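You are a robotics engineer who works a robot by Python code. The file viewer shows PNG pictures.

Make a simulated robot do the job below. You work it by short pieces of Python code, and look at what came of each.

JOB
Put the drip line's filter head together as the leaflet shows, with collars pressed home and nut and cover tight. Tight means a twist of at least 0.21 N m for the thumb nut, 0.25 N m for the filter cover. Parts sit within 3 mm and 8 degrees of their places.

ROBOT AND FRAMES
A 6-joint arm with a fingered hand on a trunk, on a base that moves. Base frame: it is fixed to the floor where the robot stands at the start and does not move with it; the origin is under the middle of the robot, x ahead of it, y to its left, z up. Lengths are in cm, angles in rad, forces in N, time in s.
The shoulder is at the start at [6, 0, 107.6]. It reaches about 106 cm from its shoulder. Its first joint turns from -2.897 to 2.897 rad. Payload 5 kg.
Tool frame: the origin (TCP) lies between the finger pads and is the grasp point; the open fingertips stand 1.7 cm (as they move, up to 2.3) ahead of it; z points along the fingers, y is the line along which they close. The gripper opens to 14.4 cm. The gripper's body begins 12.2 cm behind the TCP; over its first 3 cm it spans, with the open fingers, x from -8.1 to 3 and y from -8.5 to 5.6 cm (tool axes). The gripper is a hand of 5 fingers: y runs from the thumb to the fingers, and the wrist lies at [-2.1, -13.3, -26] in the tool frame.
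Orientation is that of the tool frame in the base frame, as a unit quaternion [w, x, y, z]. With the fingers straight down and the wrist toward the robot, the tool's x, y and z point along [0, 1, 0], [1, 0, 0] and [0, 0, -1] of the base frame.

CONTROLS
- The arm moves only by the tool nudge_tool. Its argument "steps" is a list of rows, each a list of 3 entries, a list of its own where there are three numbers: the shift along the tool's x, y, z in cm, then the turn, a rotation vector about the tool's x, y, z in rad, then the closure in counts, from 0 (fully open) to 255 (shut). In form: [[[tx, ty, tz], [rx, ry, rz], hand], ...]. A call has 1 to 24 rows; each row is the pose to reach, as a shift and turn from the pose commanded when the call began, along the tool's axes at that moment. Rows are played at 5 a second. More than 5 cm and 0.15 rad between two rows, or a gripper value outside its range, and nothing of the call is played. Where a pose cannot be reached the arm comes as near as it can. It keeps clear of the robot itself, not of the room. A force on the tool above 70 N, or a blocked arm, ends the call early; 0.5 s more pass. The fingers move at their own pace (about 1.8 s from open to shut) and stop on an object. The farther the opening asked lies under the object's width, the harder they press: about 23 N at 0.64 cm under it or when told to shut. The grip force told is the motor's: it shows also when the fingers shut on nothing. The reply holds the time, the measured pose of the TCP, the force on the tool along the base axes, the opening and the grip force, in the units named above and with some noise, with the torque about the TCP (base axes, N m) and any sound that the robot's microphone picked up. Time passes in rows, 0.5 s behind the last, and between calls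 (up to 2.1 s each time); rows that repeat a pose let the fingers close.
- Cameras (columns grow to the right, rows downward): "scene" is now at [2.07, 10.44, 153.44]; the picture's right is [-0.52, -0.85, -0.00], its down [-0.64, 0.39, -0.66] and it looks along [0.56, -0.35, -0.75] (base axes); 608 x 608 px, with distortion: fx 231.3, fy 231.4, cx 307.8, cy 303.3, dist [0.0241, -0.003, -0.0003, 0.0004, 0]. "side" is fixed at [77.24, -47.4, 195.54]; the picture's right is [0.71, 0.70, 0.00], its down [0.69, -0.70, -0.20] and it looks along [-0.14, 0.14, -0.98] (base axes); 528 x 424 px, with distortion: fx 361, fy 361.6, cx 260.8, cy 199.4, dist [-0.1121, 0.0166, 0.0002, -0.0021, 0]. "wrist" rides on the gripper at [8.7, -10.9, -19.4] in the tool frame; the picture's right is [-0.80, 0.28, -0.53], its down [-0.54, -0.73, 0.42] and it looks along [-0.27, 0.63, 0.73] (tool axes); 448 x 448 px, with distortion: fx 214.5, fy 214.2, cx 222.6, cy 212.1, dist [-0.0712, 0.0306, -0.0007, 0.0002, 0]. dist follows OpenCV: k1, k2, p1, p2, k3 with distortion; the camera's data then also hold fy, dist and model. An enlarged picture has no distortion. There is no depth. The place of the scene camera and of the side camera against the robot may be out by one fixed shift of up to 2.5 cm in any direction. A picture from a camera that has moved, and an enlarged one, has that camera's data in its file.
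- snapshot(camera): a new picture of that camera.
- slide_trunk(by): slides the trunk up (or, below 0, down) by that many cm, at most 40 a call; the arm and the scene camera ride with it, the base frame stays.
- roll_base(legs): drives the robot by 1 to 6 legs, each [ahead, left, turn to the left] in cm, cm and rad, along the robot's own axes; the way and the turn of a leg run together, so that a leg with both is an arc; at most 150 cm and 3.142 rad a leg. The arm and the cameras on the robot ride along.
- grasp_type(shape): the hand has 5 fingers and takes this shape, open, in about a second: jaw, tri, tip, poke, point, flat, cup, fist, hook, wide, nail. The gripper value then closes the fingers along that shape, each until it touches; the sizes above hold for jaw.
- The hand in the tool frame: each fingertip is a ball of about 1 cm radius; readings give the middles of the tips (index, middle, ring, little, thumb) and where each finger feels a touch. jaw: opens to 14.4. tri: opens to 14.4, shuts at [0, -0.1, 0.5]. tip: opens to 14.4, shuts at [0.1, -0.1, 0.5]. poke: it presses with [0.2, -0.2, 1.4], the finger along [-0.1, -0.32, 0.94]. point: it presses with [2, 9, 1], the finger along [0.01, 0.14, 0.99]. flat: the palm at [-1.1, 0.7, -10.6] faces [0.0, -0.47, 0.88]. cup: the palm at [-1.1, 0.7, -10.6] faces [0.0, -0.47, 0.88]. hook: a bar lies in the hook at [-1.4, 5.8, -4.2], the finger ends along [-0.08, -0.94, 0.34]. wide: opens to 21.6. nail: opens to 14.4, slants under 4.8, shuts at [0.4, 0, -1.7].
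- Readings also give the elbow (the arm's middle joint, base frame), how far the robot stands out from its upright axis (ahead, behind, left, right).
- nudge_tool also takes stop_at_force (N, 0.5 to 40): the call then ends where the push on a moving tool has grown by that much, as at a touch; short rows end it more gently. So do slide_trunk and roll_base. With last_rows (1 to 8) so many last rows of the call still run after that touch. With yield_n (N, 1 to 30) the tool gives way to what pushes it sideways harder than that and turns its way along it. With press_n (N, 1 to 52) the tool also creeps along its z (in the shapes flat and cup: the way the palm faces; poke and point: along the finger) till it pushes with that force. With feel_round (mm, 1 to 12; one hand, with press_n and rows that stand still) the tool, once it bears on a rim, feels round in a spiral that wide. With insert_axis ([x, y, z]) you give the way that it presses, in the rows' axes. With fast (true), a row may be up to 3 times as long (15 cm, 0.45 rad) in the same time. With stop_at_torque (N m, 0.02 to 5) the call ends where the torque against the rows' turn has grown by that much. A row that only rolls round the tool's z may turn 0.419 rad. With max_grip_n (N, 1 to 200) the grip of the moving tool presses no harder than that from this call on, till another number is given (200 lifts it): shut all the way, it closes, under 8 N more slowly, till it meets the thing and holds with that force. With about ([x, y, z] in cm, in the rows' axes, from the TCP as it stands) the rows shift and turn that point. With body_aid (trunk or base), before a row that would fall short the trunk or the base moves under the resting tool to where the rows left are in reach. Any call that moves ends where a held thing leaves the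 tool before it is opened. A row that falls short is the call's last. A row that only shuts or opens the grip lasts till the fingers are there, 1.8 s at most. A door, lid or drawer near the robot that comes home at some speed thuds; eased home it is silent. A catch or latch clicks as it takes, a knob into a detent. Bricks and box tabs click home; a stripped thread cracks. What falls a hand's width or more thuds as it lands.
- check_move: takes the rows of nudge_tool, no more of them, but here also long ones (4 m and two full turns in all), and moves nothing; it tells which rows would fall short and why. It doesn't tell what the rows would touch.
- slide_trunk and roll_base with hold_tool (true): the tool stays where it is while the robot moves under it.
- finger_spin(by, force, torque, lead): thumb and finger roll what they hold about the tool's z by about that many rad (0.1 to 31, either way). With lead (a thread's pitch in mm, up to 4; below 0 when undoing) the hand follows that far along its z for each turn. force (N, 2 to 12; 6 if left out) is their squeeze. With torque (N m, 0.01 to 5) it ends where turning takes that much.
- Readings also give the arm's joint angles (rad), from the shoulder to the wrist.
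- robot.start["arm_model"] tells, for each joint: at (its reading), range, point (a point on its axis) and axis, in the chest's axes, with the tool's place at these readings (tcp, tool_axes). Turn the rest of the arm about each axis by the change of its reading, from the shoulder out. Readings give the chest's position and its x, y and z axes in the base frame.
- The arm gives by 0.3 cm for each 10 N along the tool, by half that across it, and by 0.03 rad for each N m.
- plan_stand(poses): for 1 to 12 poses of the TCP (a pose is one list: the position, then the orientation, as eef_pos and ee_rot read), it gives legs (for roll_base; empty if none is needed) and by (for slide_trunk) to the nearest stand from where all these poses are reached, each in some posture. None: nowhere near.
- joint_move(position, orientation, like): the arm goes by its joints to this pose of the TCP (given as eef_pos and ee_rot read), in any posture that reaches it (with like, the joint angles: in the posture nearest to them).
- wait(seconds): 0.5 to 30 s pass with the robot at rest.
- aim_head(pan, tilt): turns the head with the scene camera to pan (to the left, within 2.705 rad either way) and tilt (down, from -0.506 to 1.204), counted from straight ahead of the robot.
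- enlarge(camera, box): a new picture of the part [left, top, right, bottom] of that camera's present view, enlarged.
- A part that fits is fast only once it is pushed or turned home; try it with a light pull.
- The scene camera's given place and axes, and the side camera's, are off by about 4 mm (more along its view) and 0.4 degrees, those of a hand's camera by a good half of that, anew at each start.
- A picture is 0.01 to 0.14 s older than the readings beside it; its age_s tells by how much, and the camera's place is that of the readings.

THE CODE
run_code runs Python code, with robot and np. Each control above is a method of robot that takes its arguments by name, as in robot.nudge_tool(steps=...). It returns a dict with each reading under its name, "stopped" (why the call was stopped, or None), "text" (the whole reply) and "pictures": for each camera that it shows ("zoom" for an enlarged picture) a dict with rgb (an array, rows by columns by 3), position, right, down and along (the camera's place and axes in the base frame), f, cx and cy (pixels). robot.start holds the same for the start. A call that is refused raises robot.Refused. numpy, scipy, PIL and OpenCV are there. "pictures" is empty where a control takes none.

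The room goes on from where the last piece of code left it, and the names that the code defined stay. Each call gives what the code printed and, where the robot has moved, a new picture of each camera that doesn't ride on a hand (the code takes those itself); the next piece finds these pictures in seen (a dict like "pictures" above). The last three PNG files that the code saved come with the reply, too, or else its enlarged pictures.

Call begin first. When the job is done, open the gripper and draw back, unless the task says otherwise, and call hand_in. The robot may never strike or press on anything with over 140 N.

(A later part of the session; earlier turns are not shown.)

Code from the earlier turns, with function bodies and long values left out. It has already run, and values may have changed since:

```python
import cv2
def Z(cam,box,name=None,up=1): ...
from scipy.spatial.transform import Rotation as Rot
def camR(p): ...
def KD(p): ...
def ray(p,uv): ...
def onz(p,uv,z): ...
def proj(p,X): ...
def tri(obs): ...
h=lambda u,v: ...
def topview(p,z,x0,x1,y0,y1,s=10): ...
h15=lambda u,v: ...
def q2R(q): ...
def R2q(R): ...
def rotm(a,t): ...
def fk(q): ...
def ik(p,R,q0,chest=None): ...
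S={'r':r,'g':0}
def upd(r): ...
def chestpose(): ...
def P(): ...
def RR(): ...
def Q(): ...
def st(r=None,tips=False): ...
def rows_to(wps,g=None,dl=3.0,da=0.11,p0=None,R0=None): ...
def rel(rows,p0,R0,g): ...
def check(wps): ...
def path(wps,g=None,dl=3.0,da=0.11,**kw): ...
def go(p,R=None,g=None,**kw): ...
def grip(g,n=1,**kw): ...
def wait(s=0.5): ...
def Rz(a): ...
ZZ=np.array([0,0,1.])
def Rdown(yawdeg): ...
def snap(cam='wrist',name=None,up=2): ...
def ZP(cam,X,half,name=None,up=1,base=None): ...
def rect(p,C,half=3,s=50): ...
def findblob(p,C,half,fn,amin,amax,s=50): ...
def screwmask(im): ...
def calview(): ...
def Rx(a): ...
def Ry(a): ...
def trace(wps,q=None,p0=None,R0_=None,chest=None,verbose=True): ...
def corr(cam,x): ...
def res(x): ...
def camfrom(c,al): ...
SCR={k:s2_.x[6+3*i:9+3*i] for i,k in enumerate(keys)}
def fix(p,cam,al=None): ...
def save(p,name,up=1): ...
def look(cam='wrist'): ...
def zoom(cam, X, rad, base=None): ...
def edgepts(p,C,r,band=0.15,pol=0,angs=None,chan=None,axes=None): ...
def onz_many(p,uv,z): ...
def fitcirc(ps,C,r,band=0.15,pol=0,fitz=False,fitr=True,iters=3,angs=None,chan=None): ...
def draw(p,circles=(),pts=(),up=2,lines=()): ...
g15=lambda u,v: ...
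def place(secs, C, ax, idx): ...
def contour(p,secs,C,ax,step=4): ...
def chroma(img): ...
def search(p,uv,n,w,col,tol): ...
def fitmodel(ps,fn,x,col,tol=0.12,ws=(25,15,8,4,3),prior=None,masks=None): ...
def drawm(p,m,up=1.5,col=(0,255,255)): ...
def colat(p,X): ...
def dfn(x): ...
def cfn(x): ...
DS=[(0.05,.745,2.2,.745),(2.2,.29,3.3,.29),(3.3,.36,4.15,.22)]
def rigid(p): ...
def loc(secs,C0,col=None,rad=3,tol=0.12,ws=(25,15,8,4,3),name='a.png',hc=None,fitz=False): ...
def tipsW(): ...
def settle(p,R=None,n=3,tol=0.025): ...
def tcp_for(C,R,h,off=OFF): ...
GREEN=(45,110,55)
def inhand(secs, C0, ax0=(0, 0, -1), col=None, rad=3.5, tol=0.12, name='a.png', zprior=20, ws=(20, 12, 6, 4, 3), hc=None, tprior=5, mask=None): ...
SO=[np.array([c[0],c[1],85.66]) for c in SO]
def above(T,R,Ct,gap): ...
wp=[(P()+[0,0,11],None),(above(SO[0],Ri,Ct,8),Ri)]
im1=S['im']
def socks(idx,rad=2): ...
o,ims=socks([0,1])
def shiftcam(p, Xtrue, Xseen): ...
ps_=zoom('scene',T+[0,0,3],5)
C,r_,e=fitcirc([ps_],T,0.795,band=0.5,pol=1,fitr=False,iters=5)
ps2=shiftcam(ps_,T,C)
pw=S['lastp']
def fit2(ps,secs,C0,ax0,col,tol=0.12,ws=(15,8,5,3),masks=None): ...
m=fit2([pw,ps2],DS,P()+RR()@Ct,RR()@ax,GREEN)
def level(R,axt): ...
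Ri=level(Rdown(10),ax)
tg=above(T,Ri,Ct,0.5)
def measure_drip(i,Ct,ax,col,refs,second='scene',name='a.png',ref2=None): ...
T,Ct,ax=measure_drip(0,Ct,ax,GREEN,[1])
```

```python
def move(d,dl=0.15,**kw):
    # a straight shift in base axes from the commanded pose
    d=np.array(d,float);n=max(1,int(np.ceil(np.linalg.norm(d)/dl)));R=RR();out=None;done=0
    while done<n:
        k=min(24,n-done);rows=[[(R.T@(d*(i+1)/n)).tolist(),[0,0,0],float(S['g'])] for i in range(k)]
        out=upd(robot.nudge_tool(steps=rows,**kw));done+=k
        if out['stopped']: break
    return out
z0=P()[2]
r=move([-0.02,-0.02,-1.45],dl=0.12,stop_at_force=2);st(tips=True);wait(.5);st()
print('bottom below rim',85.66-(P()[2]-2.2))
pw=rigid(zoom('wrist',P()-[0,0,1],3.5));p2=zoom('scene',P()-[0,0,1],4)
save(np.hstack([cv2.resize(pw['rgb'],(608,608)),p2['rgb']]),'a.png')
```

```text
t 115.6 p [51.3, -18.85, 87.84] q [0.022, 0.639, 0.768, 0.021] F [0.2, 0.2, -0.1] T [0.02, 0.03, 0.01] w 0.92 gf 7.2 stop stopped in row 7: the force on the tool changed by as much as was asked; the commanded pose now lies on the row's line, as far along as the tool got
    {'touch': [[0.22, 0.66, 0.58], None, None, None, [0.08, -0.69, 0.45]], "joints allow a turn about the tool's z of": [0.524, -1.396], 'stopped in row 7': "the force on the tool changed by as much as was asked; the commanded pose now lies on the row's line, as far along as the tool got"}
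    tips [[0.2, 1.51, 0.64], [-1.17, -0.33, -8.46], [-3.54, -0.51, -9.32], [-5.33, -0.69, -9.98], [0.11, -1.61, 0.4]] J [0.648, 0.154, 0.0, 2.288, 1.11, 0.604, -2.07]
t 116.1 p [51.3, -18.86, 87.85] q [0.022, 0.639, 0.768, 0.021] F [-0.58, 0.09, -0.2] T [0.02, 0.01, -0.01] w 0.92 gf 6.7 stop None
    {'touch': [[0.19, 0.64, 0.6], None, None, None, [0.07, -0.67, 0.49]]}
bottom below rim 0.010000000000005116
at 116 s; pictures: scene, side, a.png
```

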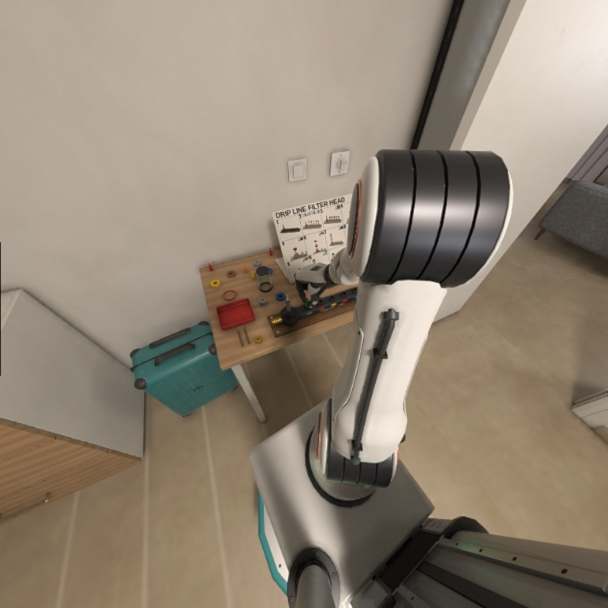

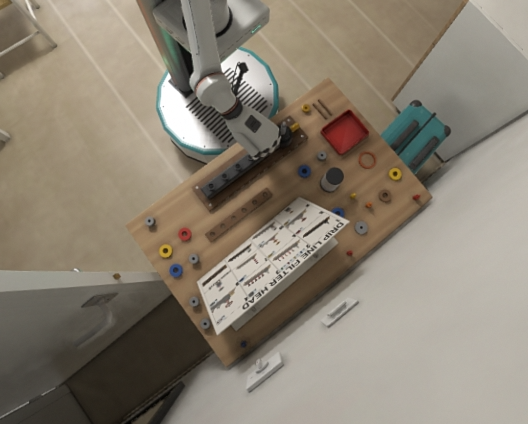

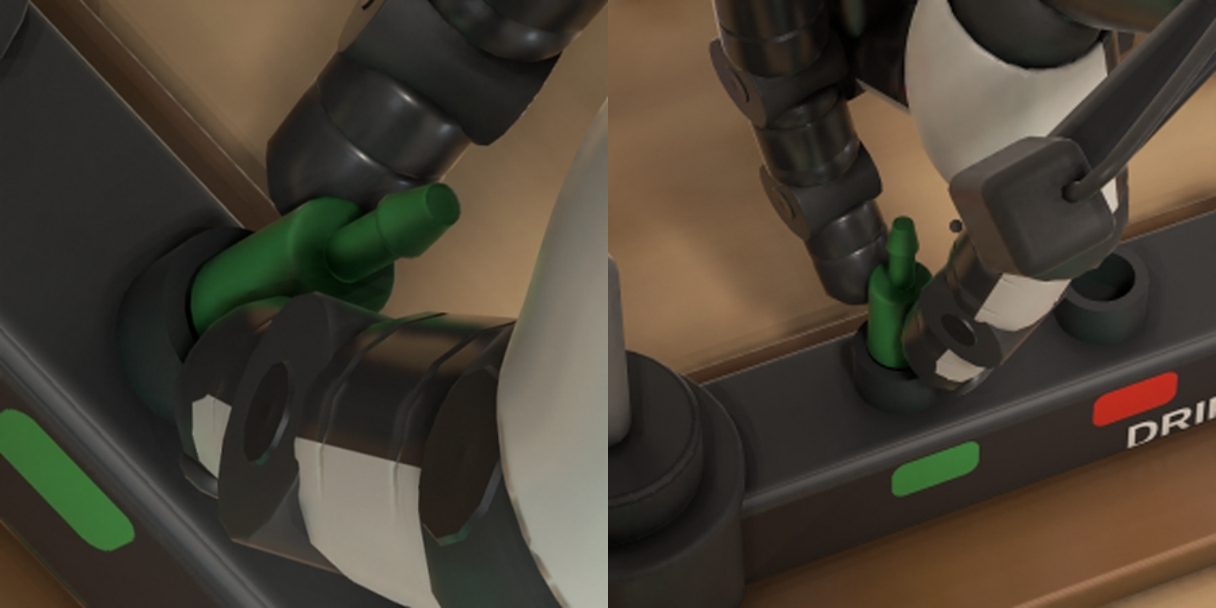

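```python
Ct[2]=2.2
Ct,ax=inhand(DS,[0.16,-0.05,2.2],ax0=ax,col=GREEN,zprior=500,name=None);pw=S['lastp']
pz=rigid(zoom('wrist',SO[0],1.6))
for rr_,pol,an in [(0.795,1,np.arange(60,190,3)),(1.09,0,np.arange(0,200,3))]:
    C,r_,e=fitcirc([pz],SO[0]+[0,-.1,0],rr_,band=0.2,pol=pol,fitr=False,iters=4,angs=an);print(C,e,'bottom-sock',P()+RR()@Ct-C)
    if pol==1:C1=C
b=look()
zs=rigid(zoom('wrist',SCR['FL'],1.5,b));X,im,rr=findblob(zs,SCR['FL'],1.5,screwmask,0.25,0.9);print('screw off',None if X is None else X-SCR['FL'])
g=np.clip(pz['rgb']*2.5,0,255).astype(np.uint8)
save(np.hstack([cv2.resize(S['im'],(896,896)),draw(dict(pz,rgb=g),[(C1,.795),(C1,1.09)])]),'a.png')
```

```text
inhand C [ 0.215 -0.058  2.2  ] ax [-0.028  0.059 -0.998] tilt deg 1.2 (0.54, [90], 0.84)
[ 51.328 -18.673  85.66 ] 0.002366268627216339 bottom-sock [ 0.01   0.023 -0.011]
[ 51.328 -18.653  85.66 ] 0.009796890810824466 bottom-sock [ 0.01   0.002 -0.011]
screw off [ 0.078 -0.074  0.   ]
at 116 s; pictures: a.png
```

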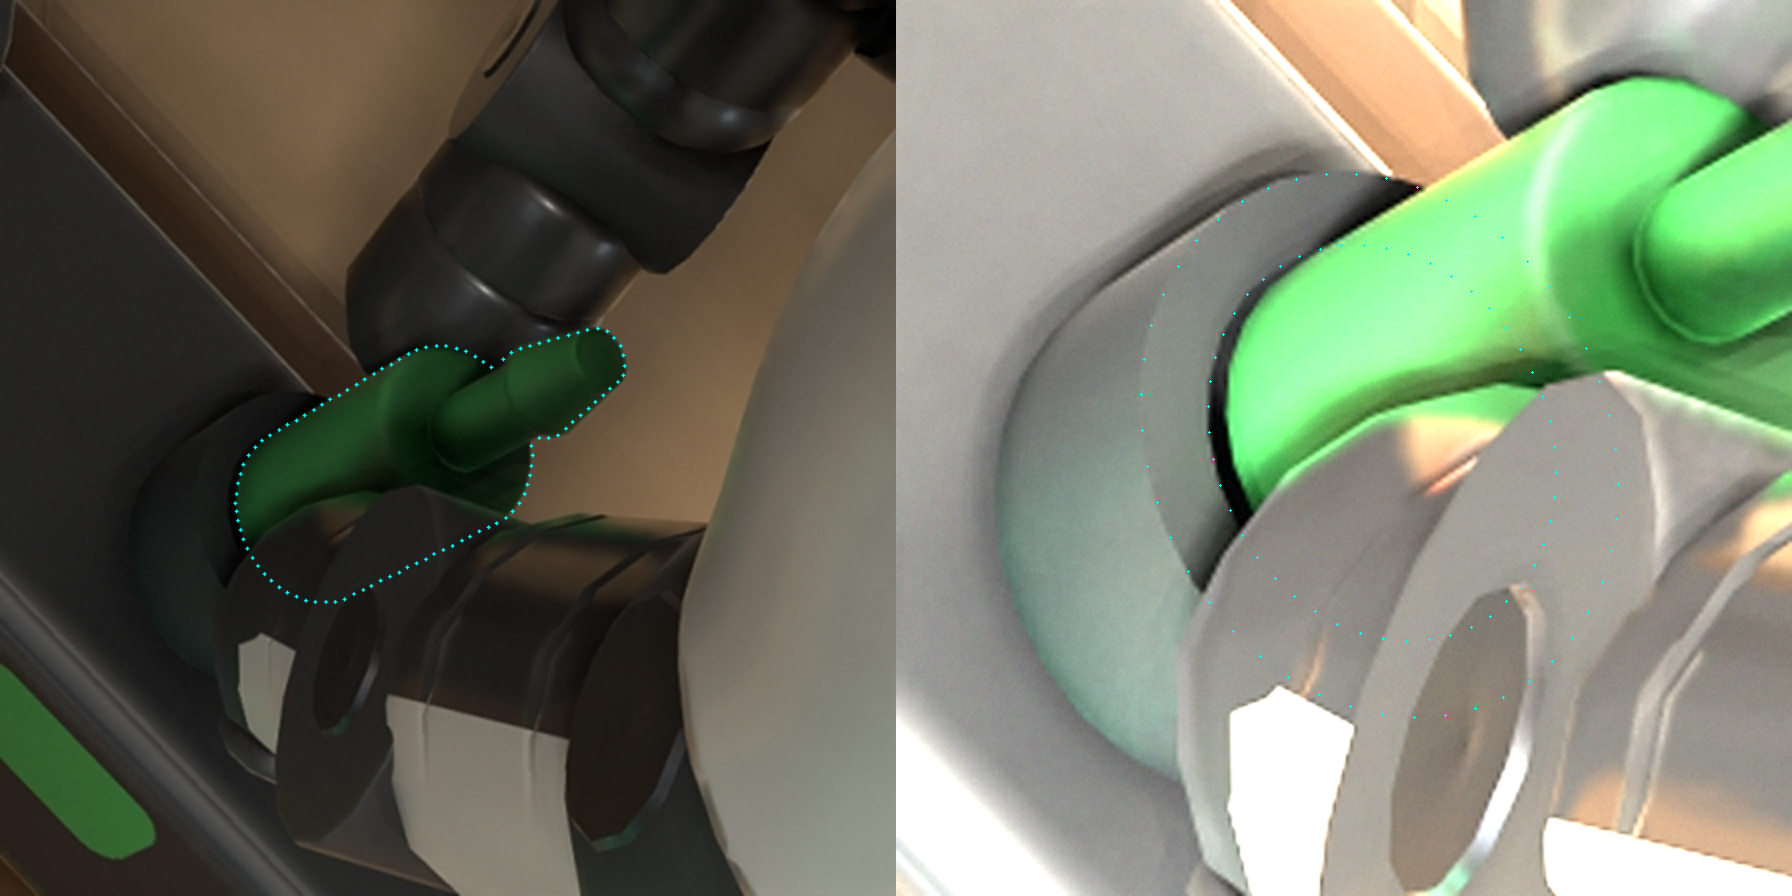

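```python
r=move([0.0,0.04,-0.9],dl=0.1,stop_at_force=3);st(tips=True);wait(.5);st()
print('bottom below rim',85.66-(P()[2]-2.2))
def pair(X,rad=3.5,second='scene',name='a.png',gain=1.4):
    pw=rigid(zoom('wrist',X,rad));p2=zoom(second,X,rad*1.1)
    im=np.hstack([cv2.resize(pw['rgb'],(700,700),interpolation=cv2.INTER_CUBIC),cv2.resize(p2['rgb'],(int(700*p2['rgb'].shape[1]/p2['rgb'].shape[0]),700),interpolation=cv2.INTER_CUBIC)])
    save(np.clip(im*gain,0,255).astype(np.uint8),name);return pw,p2
_=pair(P()-[0,0,1])
```

```text
t 118.4 p [51.28, -18.75, 87.18] q [0.023, 0.64, 0.768, 0.02] F [-0.1, -0.1, 0.6] T [-0.01, 0.0, 0.01] w 0.91 gf 7.3 stop None
    {'touch': [[0.22, 0.68, 0.58], None, None, None, [0.1, -0.8, 0.48]], "joints allow a turn about the tool's z of": [0.524, -1.396]}
    tips [[0.2, 1.51, 0.64], [-1.17, -0.33, -8.46], [-3.54, -0.51, -9.32], [-5.33, -0.69, -9.98], [0.11, -1.61, 0.4]] J [0.648, 0.171, 0.0, 2.293, 1.15, 0.597, -2.112]
t 118.9 p [51.26, -18.73, 87.16] q [0.022, 0.639, 0.768, 0.021] F [0.5, 0.06, 0.52] T [-0.01, -0.01, -0.01] w 0.91 gf 6.2 stop None
    {'touch': [[0.22, 0.71, 0.55], None, None, None, [0.11, -0.77, 0.51]]}
bottom below rim 0.7000000000000028
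at 119 s; pictures: scene, side, a.png
```

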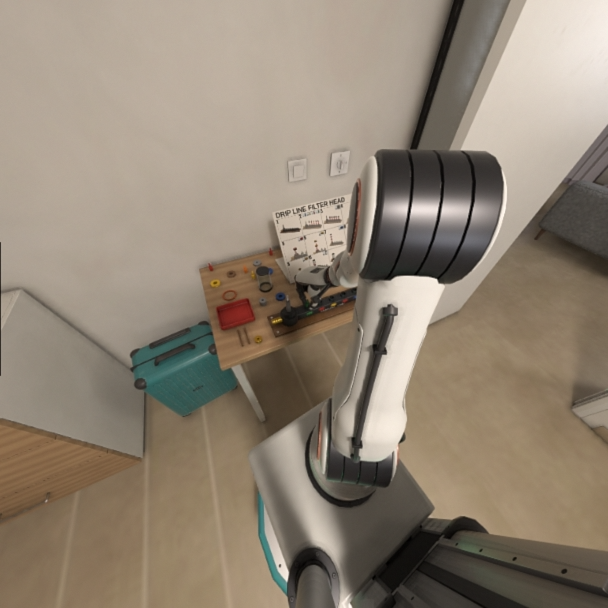

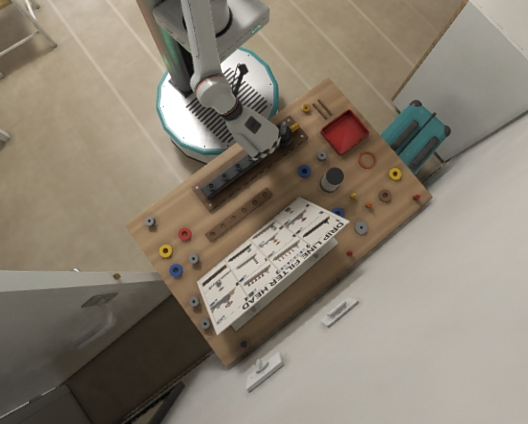

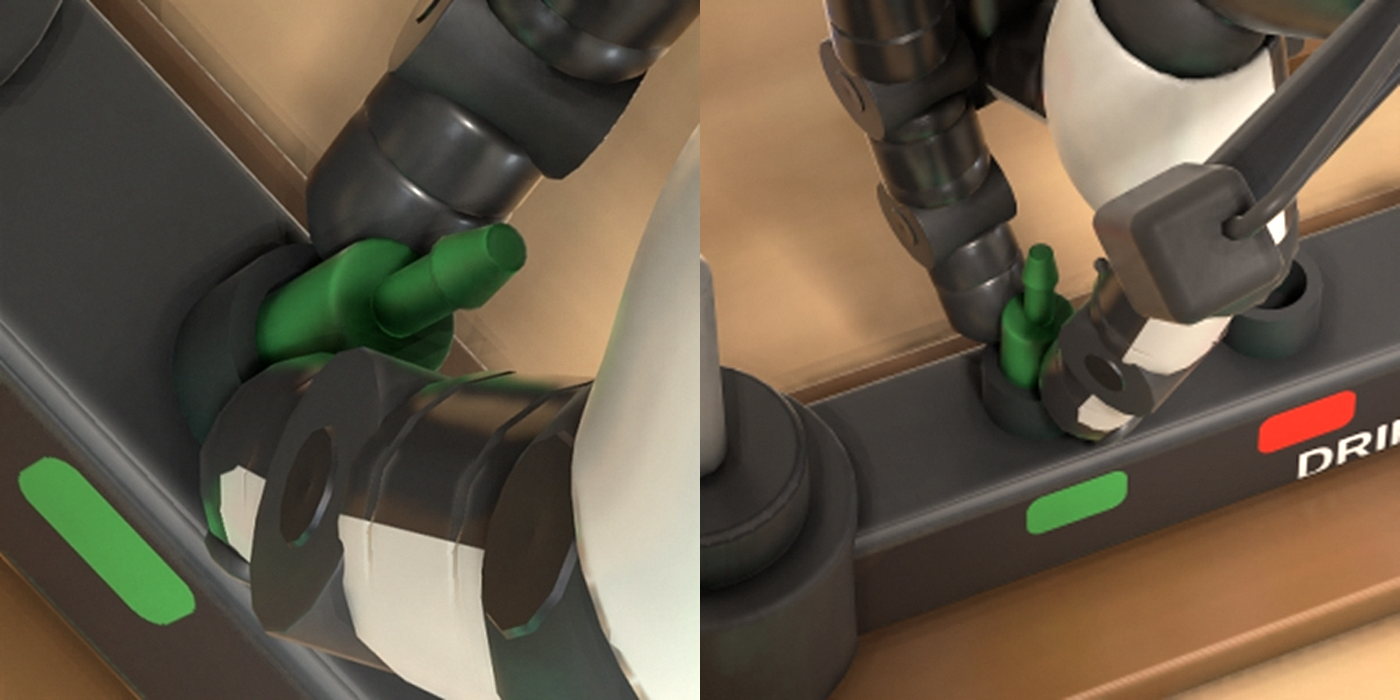

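```python
r=move([0.0,0.0,-0.5],dl=0.1,stop_at_force=2.5);st();print('bottom below rim',85.66-(P()[2]-2.2))
grip(205,2);st()
move([0,0,5],dl=1.0);wait(.5)
pw,p2=pair(SO[0]+[0,0,1])
fn=lambda x:(DS,np.array([x[0],x[1],x[2]]),ZZ)
x,e=fitmodel([pw],lambda x:(DS[1:]+[(1.4,.745,2.2,.745)],np.array([SO[0][0]+x[0],SO[0][1]+x[1],x[2]]),ZZ),[0,0,84.46],GREEN,prior=lambda y:y[:2]*100);print(x,e)
```

```text
t 120.0 p [51.34, -18.77, 86.98] q [0.022, 0.639, 0.768, 0.021] F [-1.2, -0.6, 2.2] T [0.03, 0.02, -0.01] w 0.91 gf 7.1 stop stopped in row 3: the force on the tool changed by as much as was asked; the commanded pose now lies on the row's line, as far along as the tool got
    {'touch': [[0.22, 0.71, 0.6], None, None, None, [0.07, -0.87, 0.6]], "joints allow a turn about the tool's z of": [0.524, -1.396], 'stopped in row 3': "the force on the tool changed by as much as was asked; the commanded pose now lies on the row's line, as far along as the tool got"}
bottom below rim 0.8799999999999955
t 121.7 p [51.37, -18.77, 86.93] q [0.022, 0.639, 0.768, 0.021] F [-0.03, 0.08, 0.47] T [-0.02, 0.0, 0.0] w 2.81 gf 0.1 stop None
    {"joints allow a turn about the tool's z of": [0.524, -1.396]}
[-0.838  0.423 86.009] (1.32, [102], 0.53)
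at 124 s; pictures: scene, side, a.png
```

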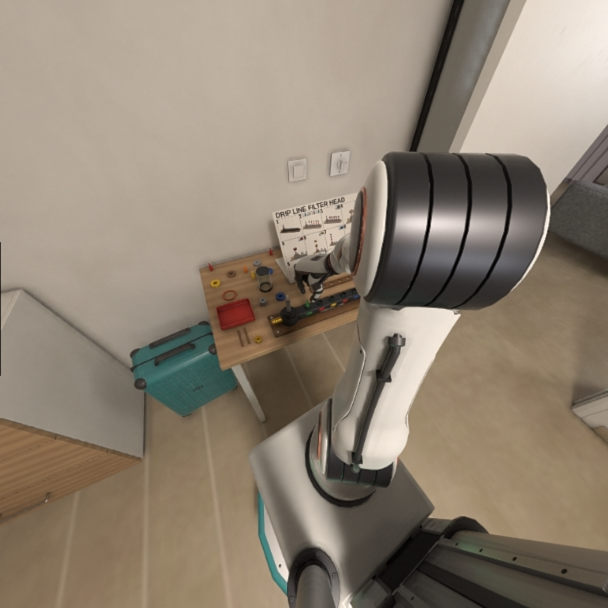

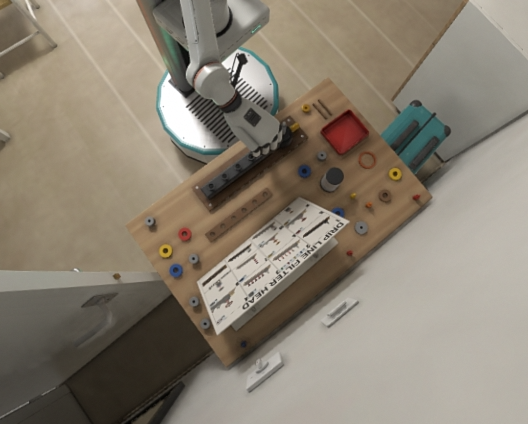

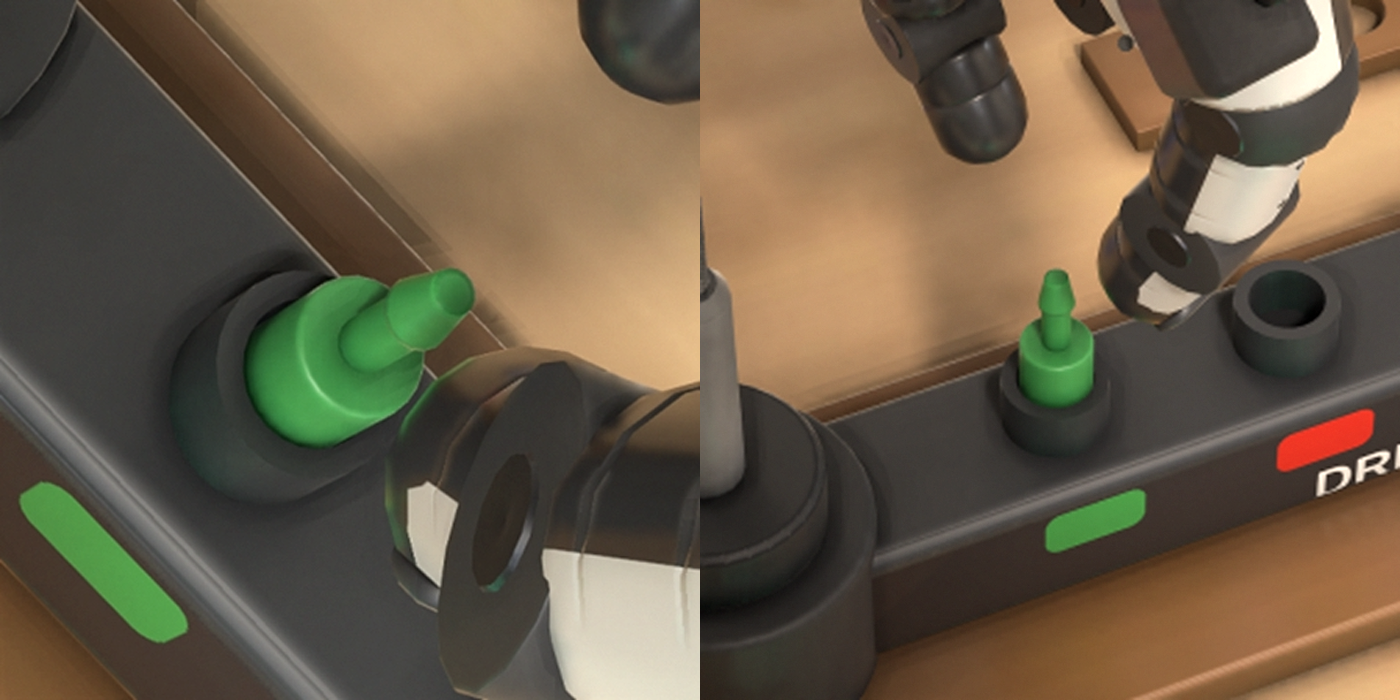

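```python
def seat(p,i,col,off=np.zeros(3)):
    fn=lambda x:([(85.7-x[0],.745,2.2,.745)]+DS[1:],np.array([SO[i][0]+off[0],SO[i][1]+off[1],x[0]]),ZZ)
    x,e=fitmodel([p],fn,[84.46],col,ws=(15,8,4));return x[0],e
print(seat(pw,0,GREEN),seat(shiftcam(p2,SO[1],fitcirc([p2],SO[1],0.795,band=0.4,pol=1,fitr=False,iters=5)[0]),0,GREEN))
move([0,0,3],dl=1.0);wait(.5)
def truepos():
    p=rigid(zoom('wrist',SO[1],2));C,r,e=fitcirc([p],SO[1],0.795,band=0.25,pol=1,fitr=False,iters=4);return P()-(C-SO[1])
prev=truepos();pp=P()
for d in [(0.1,0,0),(0.1,0,0),(0,0.1,0),(0,0.1,0),(-0.05,0,0),(0,-0.05,0),(-0.2,-0.2,0),(0,0,0)]:
    move(d);t=truepos();print(d,'camera',(t-prev)[:2],'reading',P()-pp);prev=t;pp=P()
```

```text
(np.float64(84.6524778454688), (1.0, [103], 0.67)) (np.float64(84.51217445859189), (2.0, [71], 0.34))
(0.1, 0, 0) camera [ 0.136 -0.071] reading [ 0.12 -0.13  0.08]
(0.1, 0, 0) camera [0.125 0.069] reading [ 0.09 -0.02  0.03]
(0, 0.1, 0) camera [ 0.003 -0.033] reading [ 0.   -0.03 -0.02]
(0, 0.1, 0) camera [0.035 0.177] reading [ 0.09  0.25 -0.06]
(-0.05, 0, 0) camera [-0.019  0.018] reading [-0.02  0.01  0.02]
(0, -0.05, 0) camera [0.003 0.   ] reading [0. 0. 0.]
(-0.2, -0.2, 0) camera [-0.242 -0.139] reading [-0.27 -0.21  0.03]
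(0, 0, 0) camera [-0.01  -0.012] reading [ 0.   -0.01  0.01]
at 129 s; pictures: scene, side, 309_zoom.png, 312_zoom.png, 315_zoom.png
```

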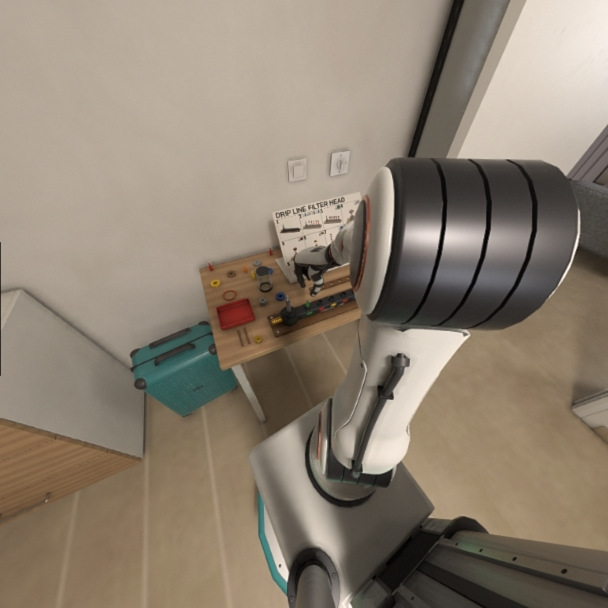

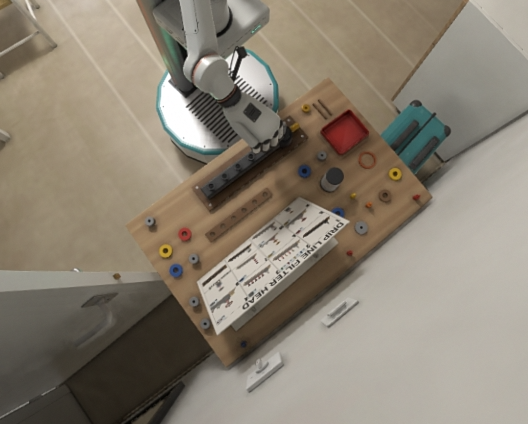

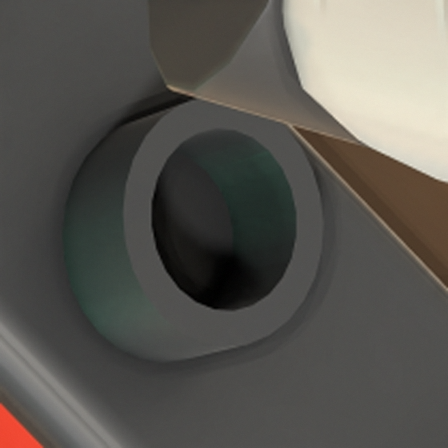

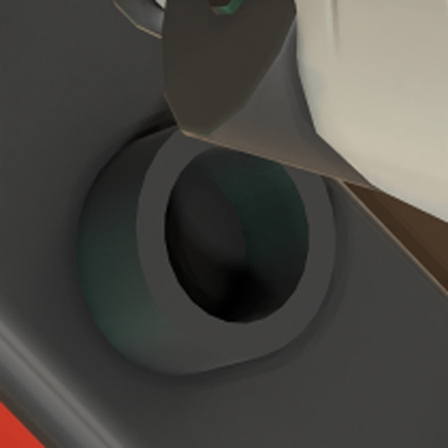

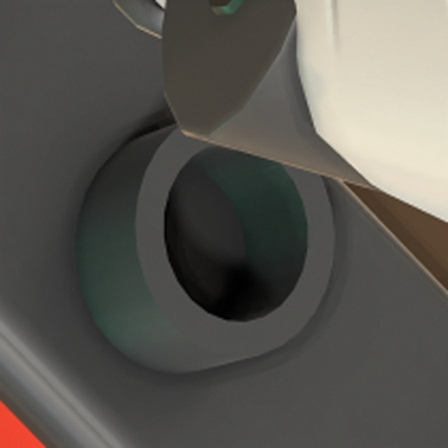

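```python
go(P()+[0,0,12],Rdown(10));grip(200,1)
upd(robot.aim_head(pan=-0.1,tilt=0.45))
hv=[((58,-8,118),Rdown(10)),((55,0,120),Rdown(75)),((55,0,120),Rdown(100)),((55,0,120),Rdown(30)),((55,0,120),Rdown(-40)),((55,-5,120),Rdown(-100))]
ok,qs=trace(hv);print(check(hv))
```

```text
trace: err 0.00 step 0.16 minJ6 0.97 margins [2.24 1.2  0.53 1.46 0.51 0.25] end [-0.17  0.14  0.    1.43 -1.41  2.22  1.06]
every row is in reach
fingertips at the last pose, as now bent (base frame): [[54.7, -7.4, 119.6], [53.9, -4.1, 127.0], [51.7, -3.3, 128.2], [50.2, -2.8, 129.1], [55.5, -2.2, 119.9]]
at 132 s; pictures: scene, side
```

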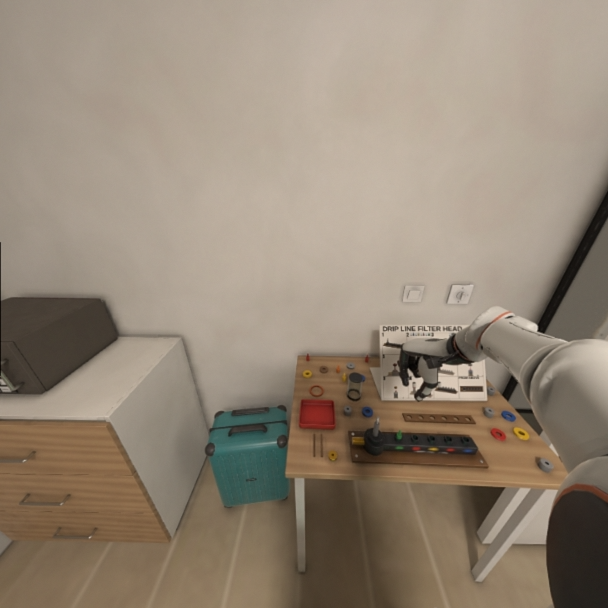

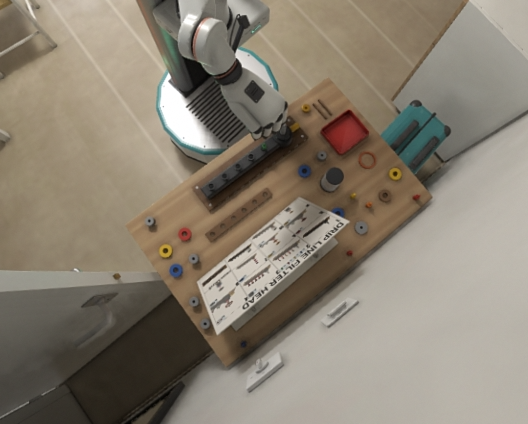

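```python
HV=[]
for p,R in [hv[0],hv[2],hv[3],hv[4],hv[5]]:
    r=go(p,R,da=0.14)
    if r['stopped']: break
    X=P()+RR()@[-1,-5,-13]
    HV.append(dict(P=P(),R=RR(),q=Q(),ch=chestpose(),sc=zoom('scene',X,24),si=zoom('side',X,22)))
save(np.hstack([v['sc']['rgb'] for v in HV[:3]]),'a.png');save(np.hstack([v['sc']['rgb'] for v in HV[3:]]),'b.png')
save(np.vstack([np.hstack([v['si']['rgb'] for v in HV[:3]]),np.hstack([v['si']['rgb'] for v in HV[2:]])]),'c.png')
```

```text
at 144 s; pictures: scene, side, a.png, b.png, c.png
```

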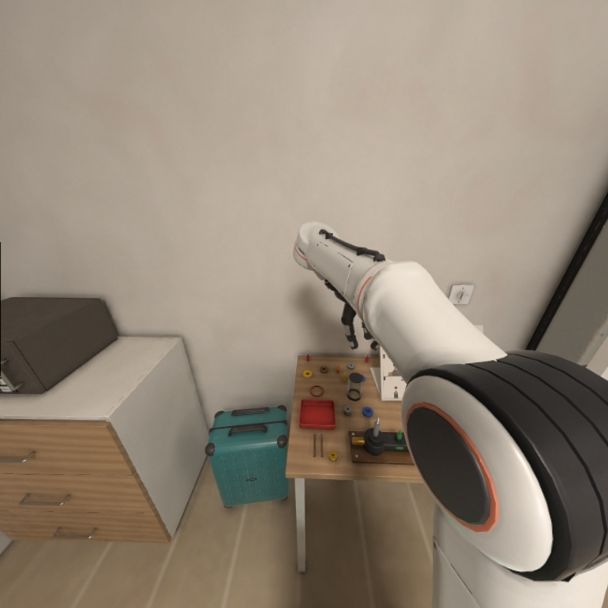

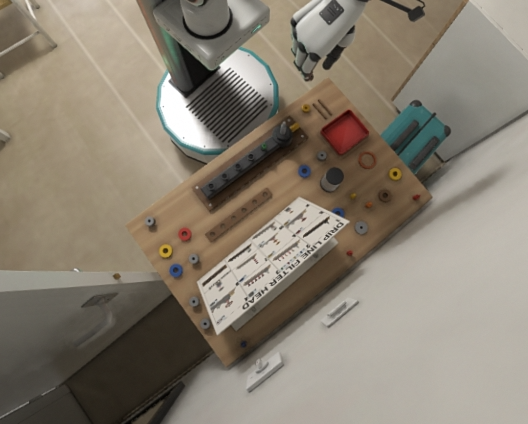

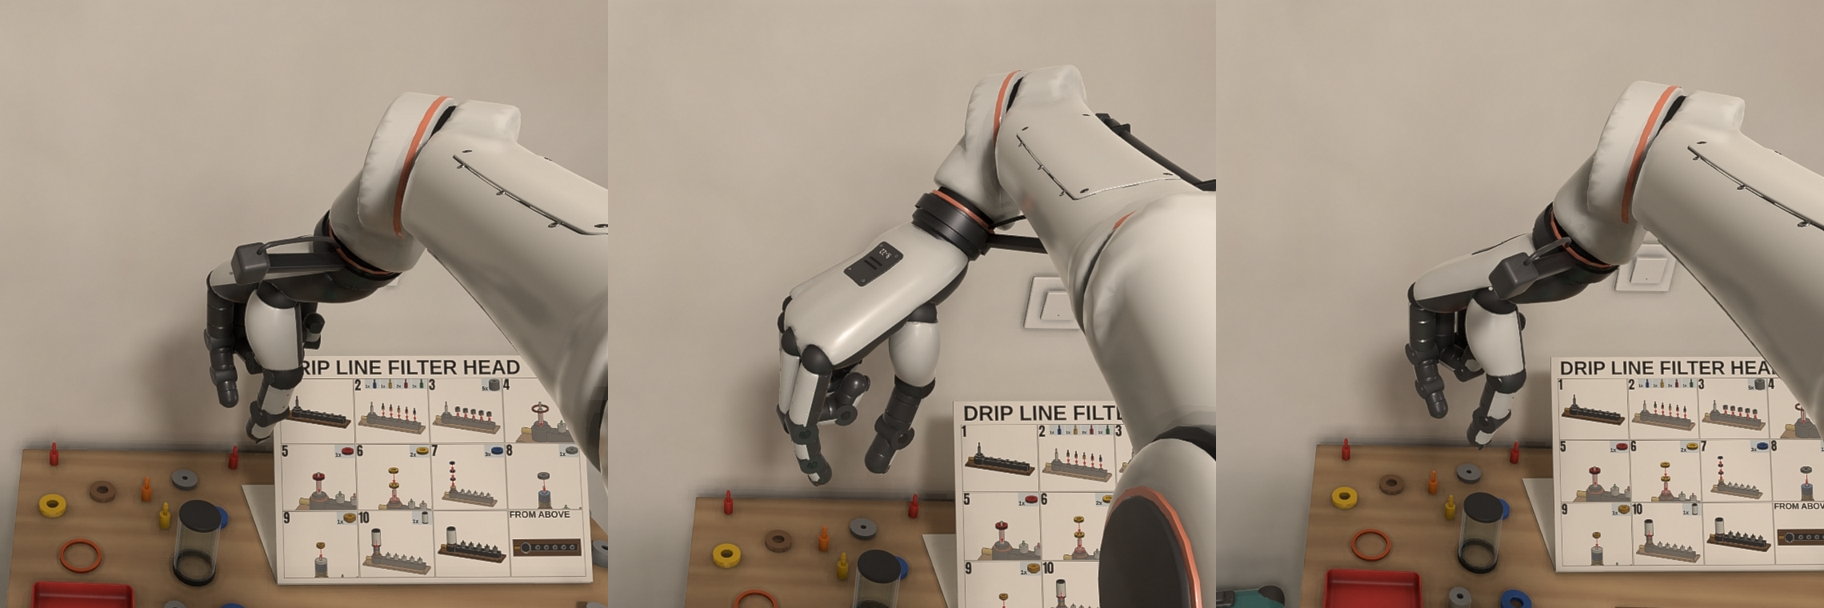

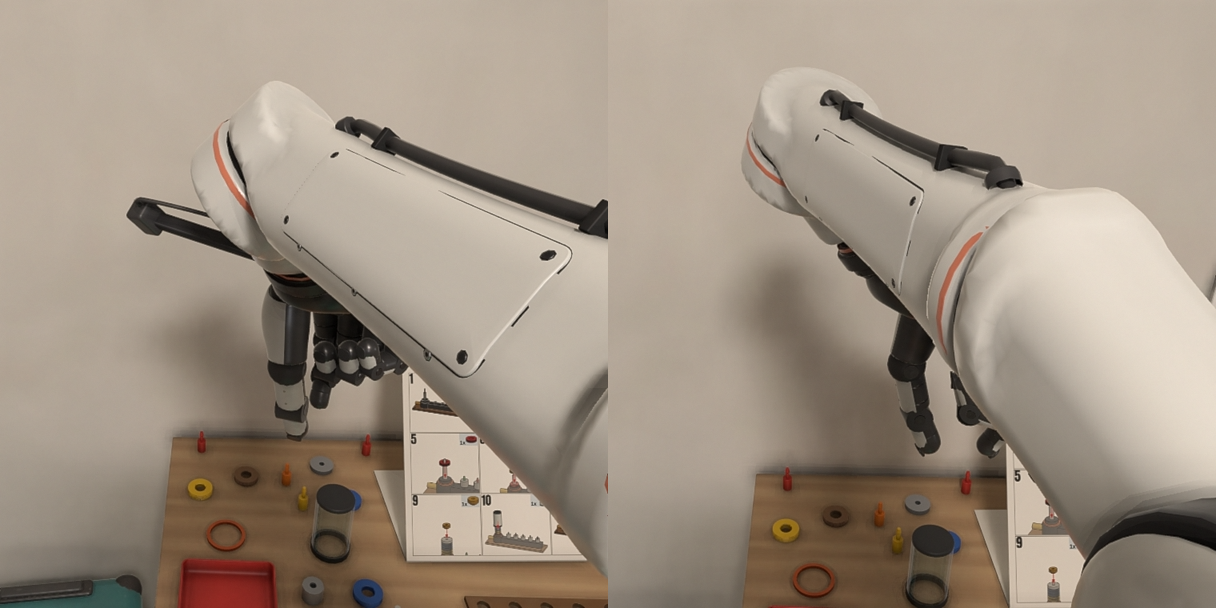

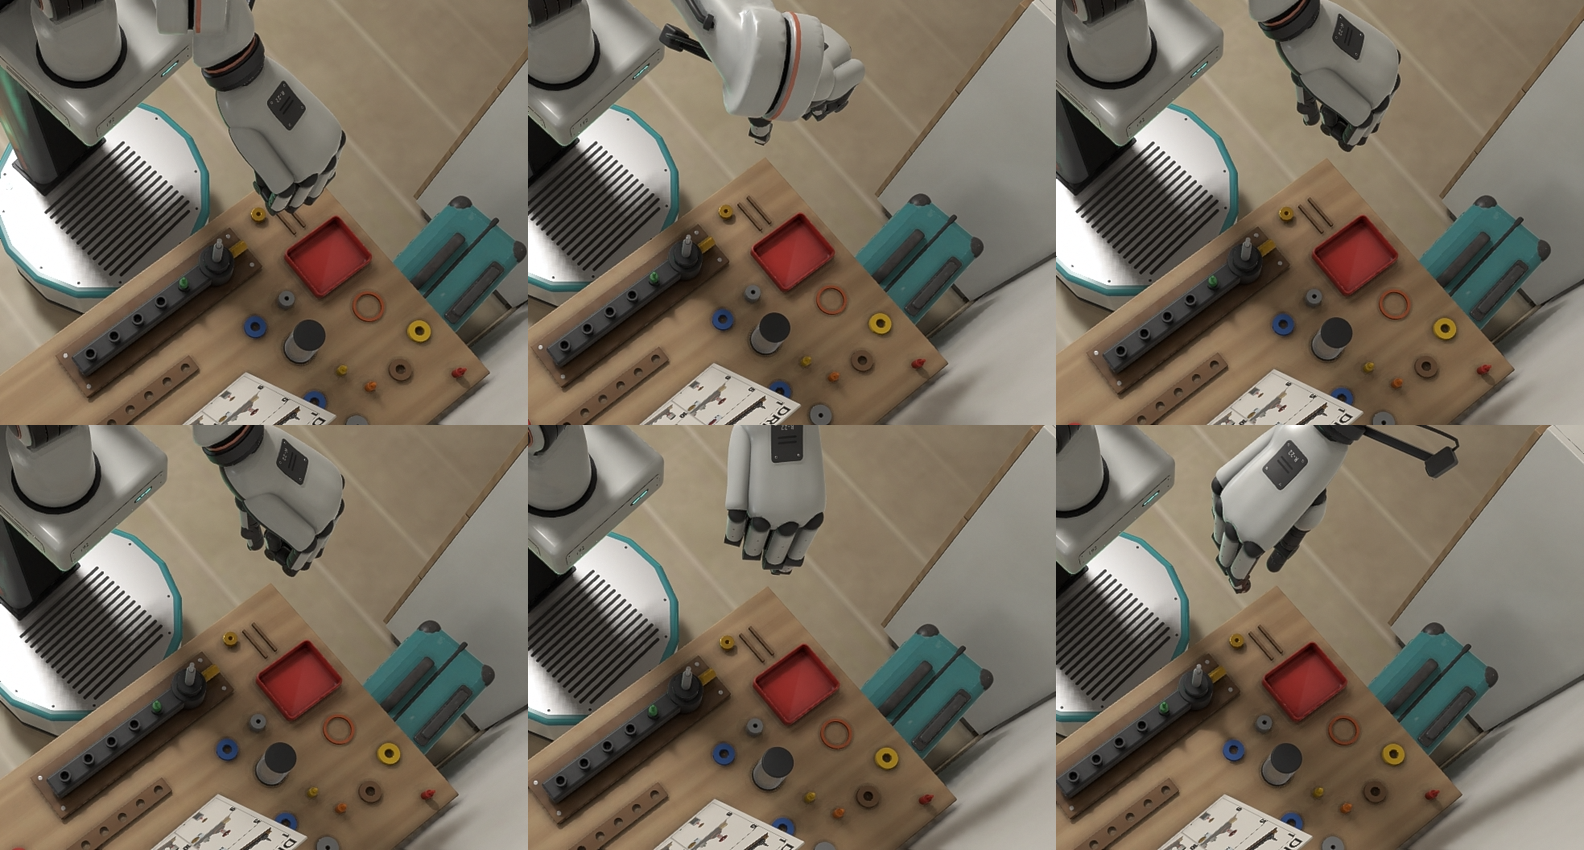

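```python
def caps(a,ra,b,rb,step=0.8):
    a=np.array(a,float);b=np.array(b,float);n=max(2,int(np.linalg.norm(b-a)/(step*min(ra,rb)))+1)
    return [np.r_[a+(b-a)*t,ra+(rb-ra)*t] for t in np.linspace(0,1,n)]
def chain(*pts):
    o=[]
    for a,b in zip(pts,pts[1:]): o+=caps(a[:3],a[3],b[:3],b[3])
    return o
def handmodel(half=2.55):
    d=half-2.55
    idx=chain((0.03,half,0.6,1.05),(0.3,3.4+.8*d,-1.5,1.2),(0.6,4.3+.5*d,-4.5,1.3),(0.9,4.2,-9.3,1.5))
    th=chain((0,-half-.1,0.4,1.15),(0.3,-4-.8*d,-1.5,1.35),(0.6,-4.9-.5*d,-5.3,1.6),(0.9,-4.2-.2*d,-8.5,2.4),(0.8,-3.8,-12,2.0))
    o=chain((-1.5,4.4,-9.4,1.5),(-1.5,4.3,-4.6,1.3),(-1.4,1.4,-4.7,1.2),(-1.2,-.5,-6.7,1.1))
    o+=chain((-3.9,4,-9.8,1.5),(-3.9,3.8,-5,1.3),(-3.7,.9,-5.6,1.2),(-3.5,-1,-7.9,1.1))
    o+=chain((-6.4,3.3,-10.2,1.5),(-6.3,3.0,-5.4,1.3),(-5.8,.3,-6.3,1.2),(-5.2,-1.2,-8.7,1.1))
    for x,y,z in ((0.7,3.6,-10.2),(-1.5,3.8,-10.3),(-3.9,3.4,-10.6),(-6.2,2.6,-11)):
        o+=chain((x,y,z,1.8),(x*0.95-0.1,-3,-14,2.3),(-2.1+(x+2.5)*0.5,-6,-16.3,2.5))
    o+=chain((-2.1,-7.6,-18.4,3.9),(-2.1,-10,-21.6,4.4),(-2.1,-13.3,-26,5.0))
    cam=chain((9.2,-12,-20.8,2.0),(-1,-9,-20.3,1.3))
    return np.array(idx+th+o+cam),len(idx),len(th)
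def armspheres(q,chest):
    cp,cR=chest;_,_,pts=fk(q)
    sh,el,wr=[cp+cR@pts[i] for i in (1,3,5)];j5=cp+cR@pts[4]
    d=(wr-j5)/np.linalg.norm(wr-j5)
    return np.array(chain((*sh,9),(*el,8.5))+chain((*el,8.5),(*j5,7),(*(wr-5*d),6.2),(*wr,6.8)))
def drawS(p,Sx,up=1):
    im=cv2.resize(p['rgb'],None,fx=up,fy=up,interpolation=cv2.INTER_CUBIC);m=np.zeros(im.shape[:2],np.uint8)
    for s_ in Sx:
        dz=(s_[:3]-p['position'])@p['along']
        if dz<s_[3]+3: continue
        u=(proj(p,s_[:3])+.5)*up;cv2.circle(m,(int(u[0]),int(u[1])),int(up*p['f']*s_[3]/dz),255,-1)
    cs,_=cv2.findContours(m,cv2.RETR_LIST,cv2.CHAIN_APPROX_NONE);cv2.drawContours(im,cs,-1,(0,255,0),1);return im
HM,_,_=handmodel()
def world(HM,p,R): return np.c_[p+HM[:,:3]@R.T,HM[:,3]]
ims=[drawS(v['sc'],np.vstack([world(HM,v['P'],v['R']),armspheres(v['q'],v['ch'])[-6:]])) for v in HV]
save(np.hstack(ims[:3]),'a.png');save(np.hstack(ims[3:]),'b.png')
ims=[drawS(v['si'],world(HM,v['P'],v['R'])) for v in HV]
save(np.vstack([np.hstack(ims[:3]),np.hstack(ims[2:])]),'c.png')
```

```text
at 144 s; pictures: a.png, b.png, c.png
```

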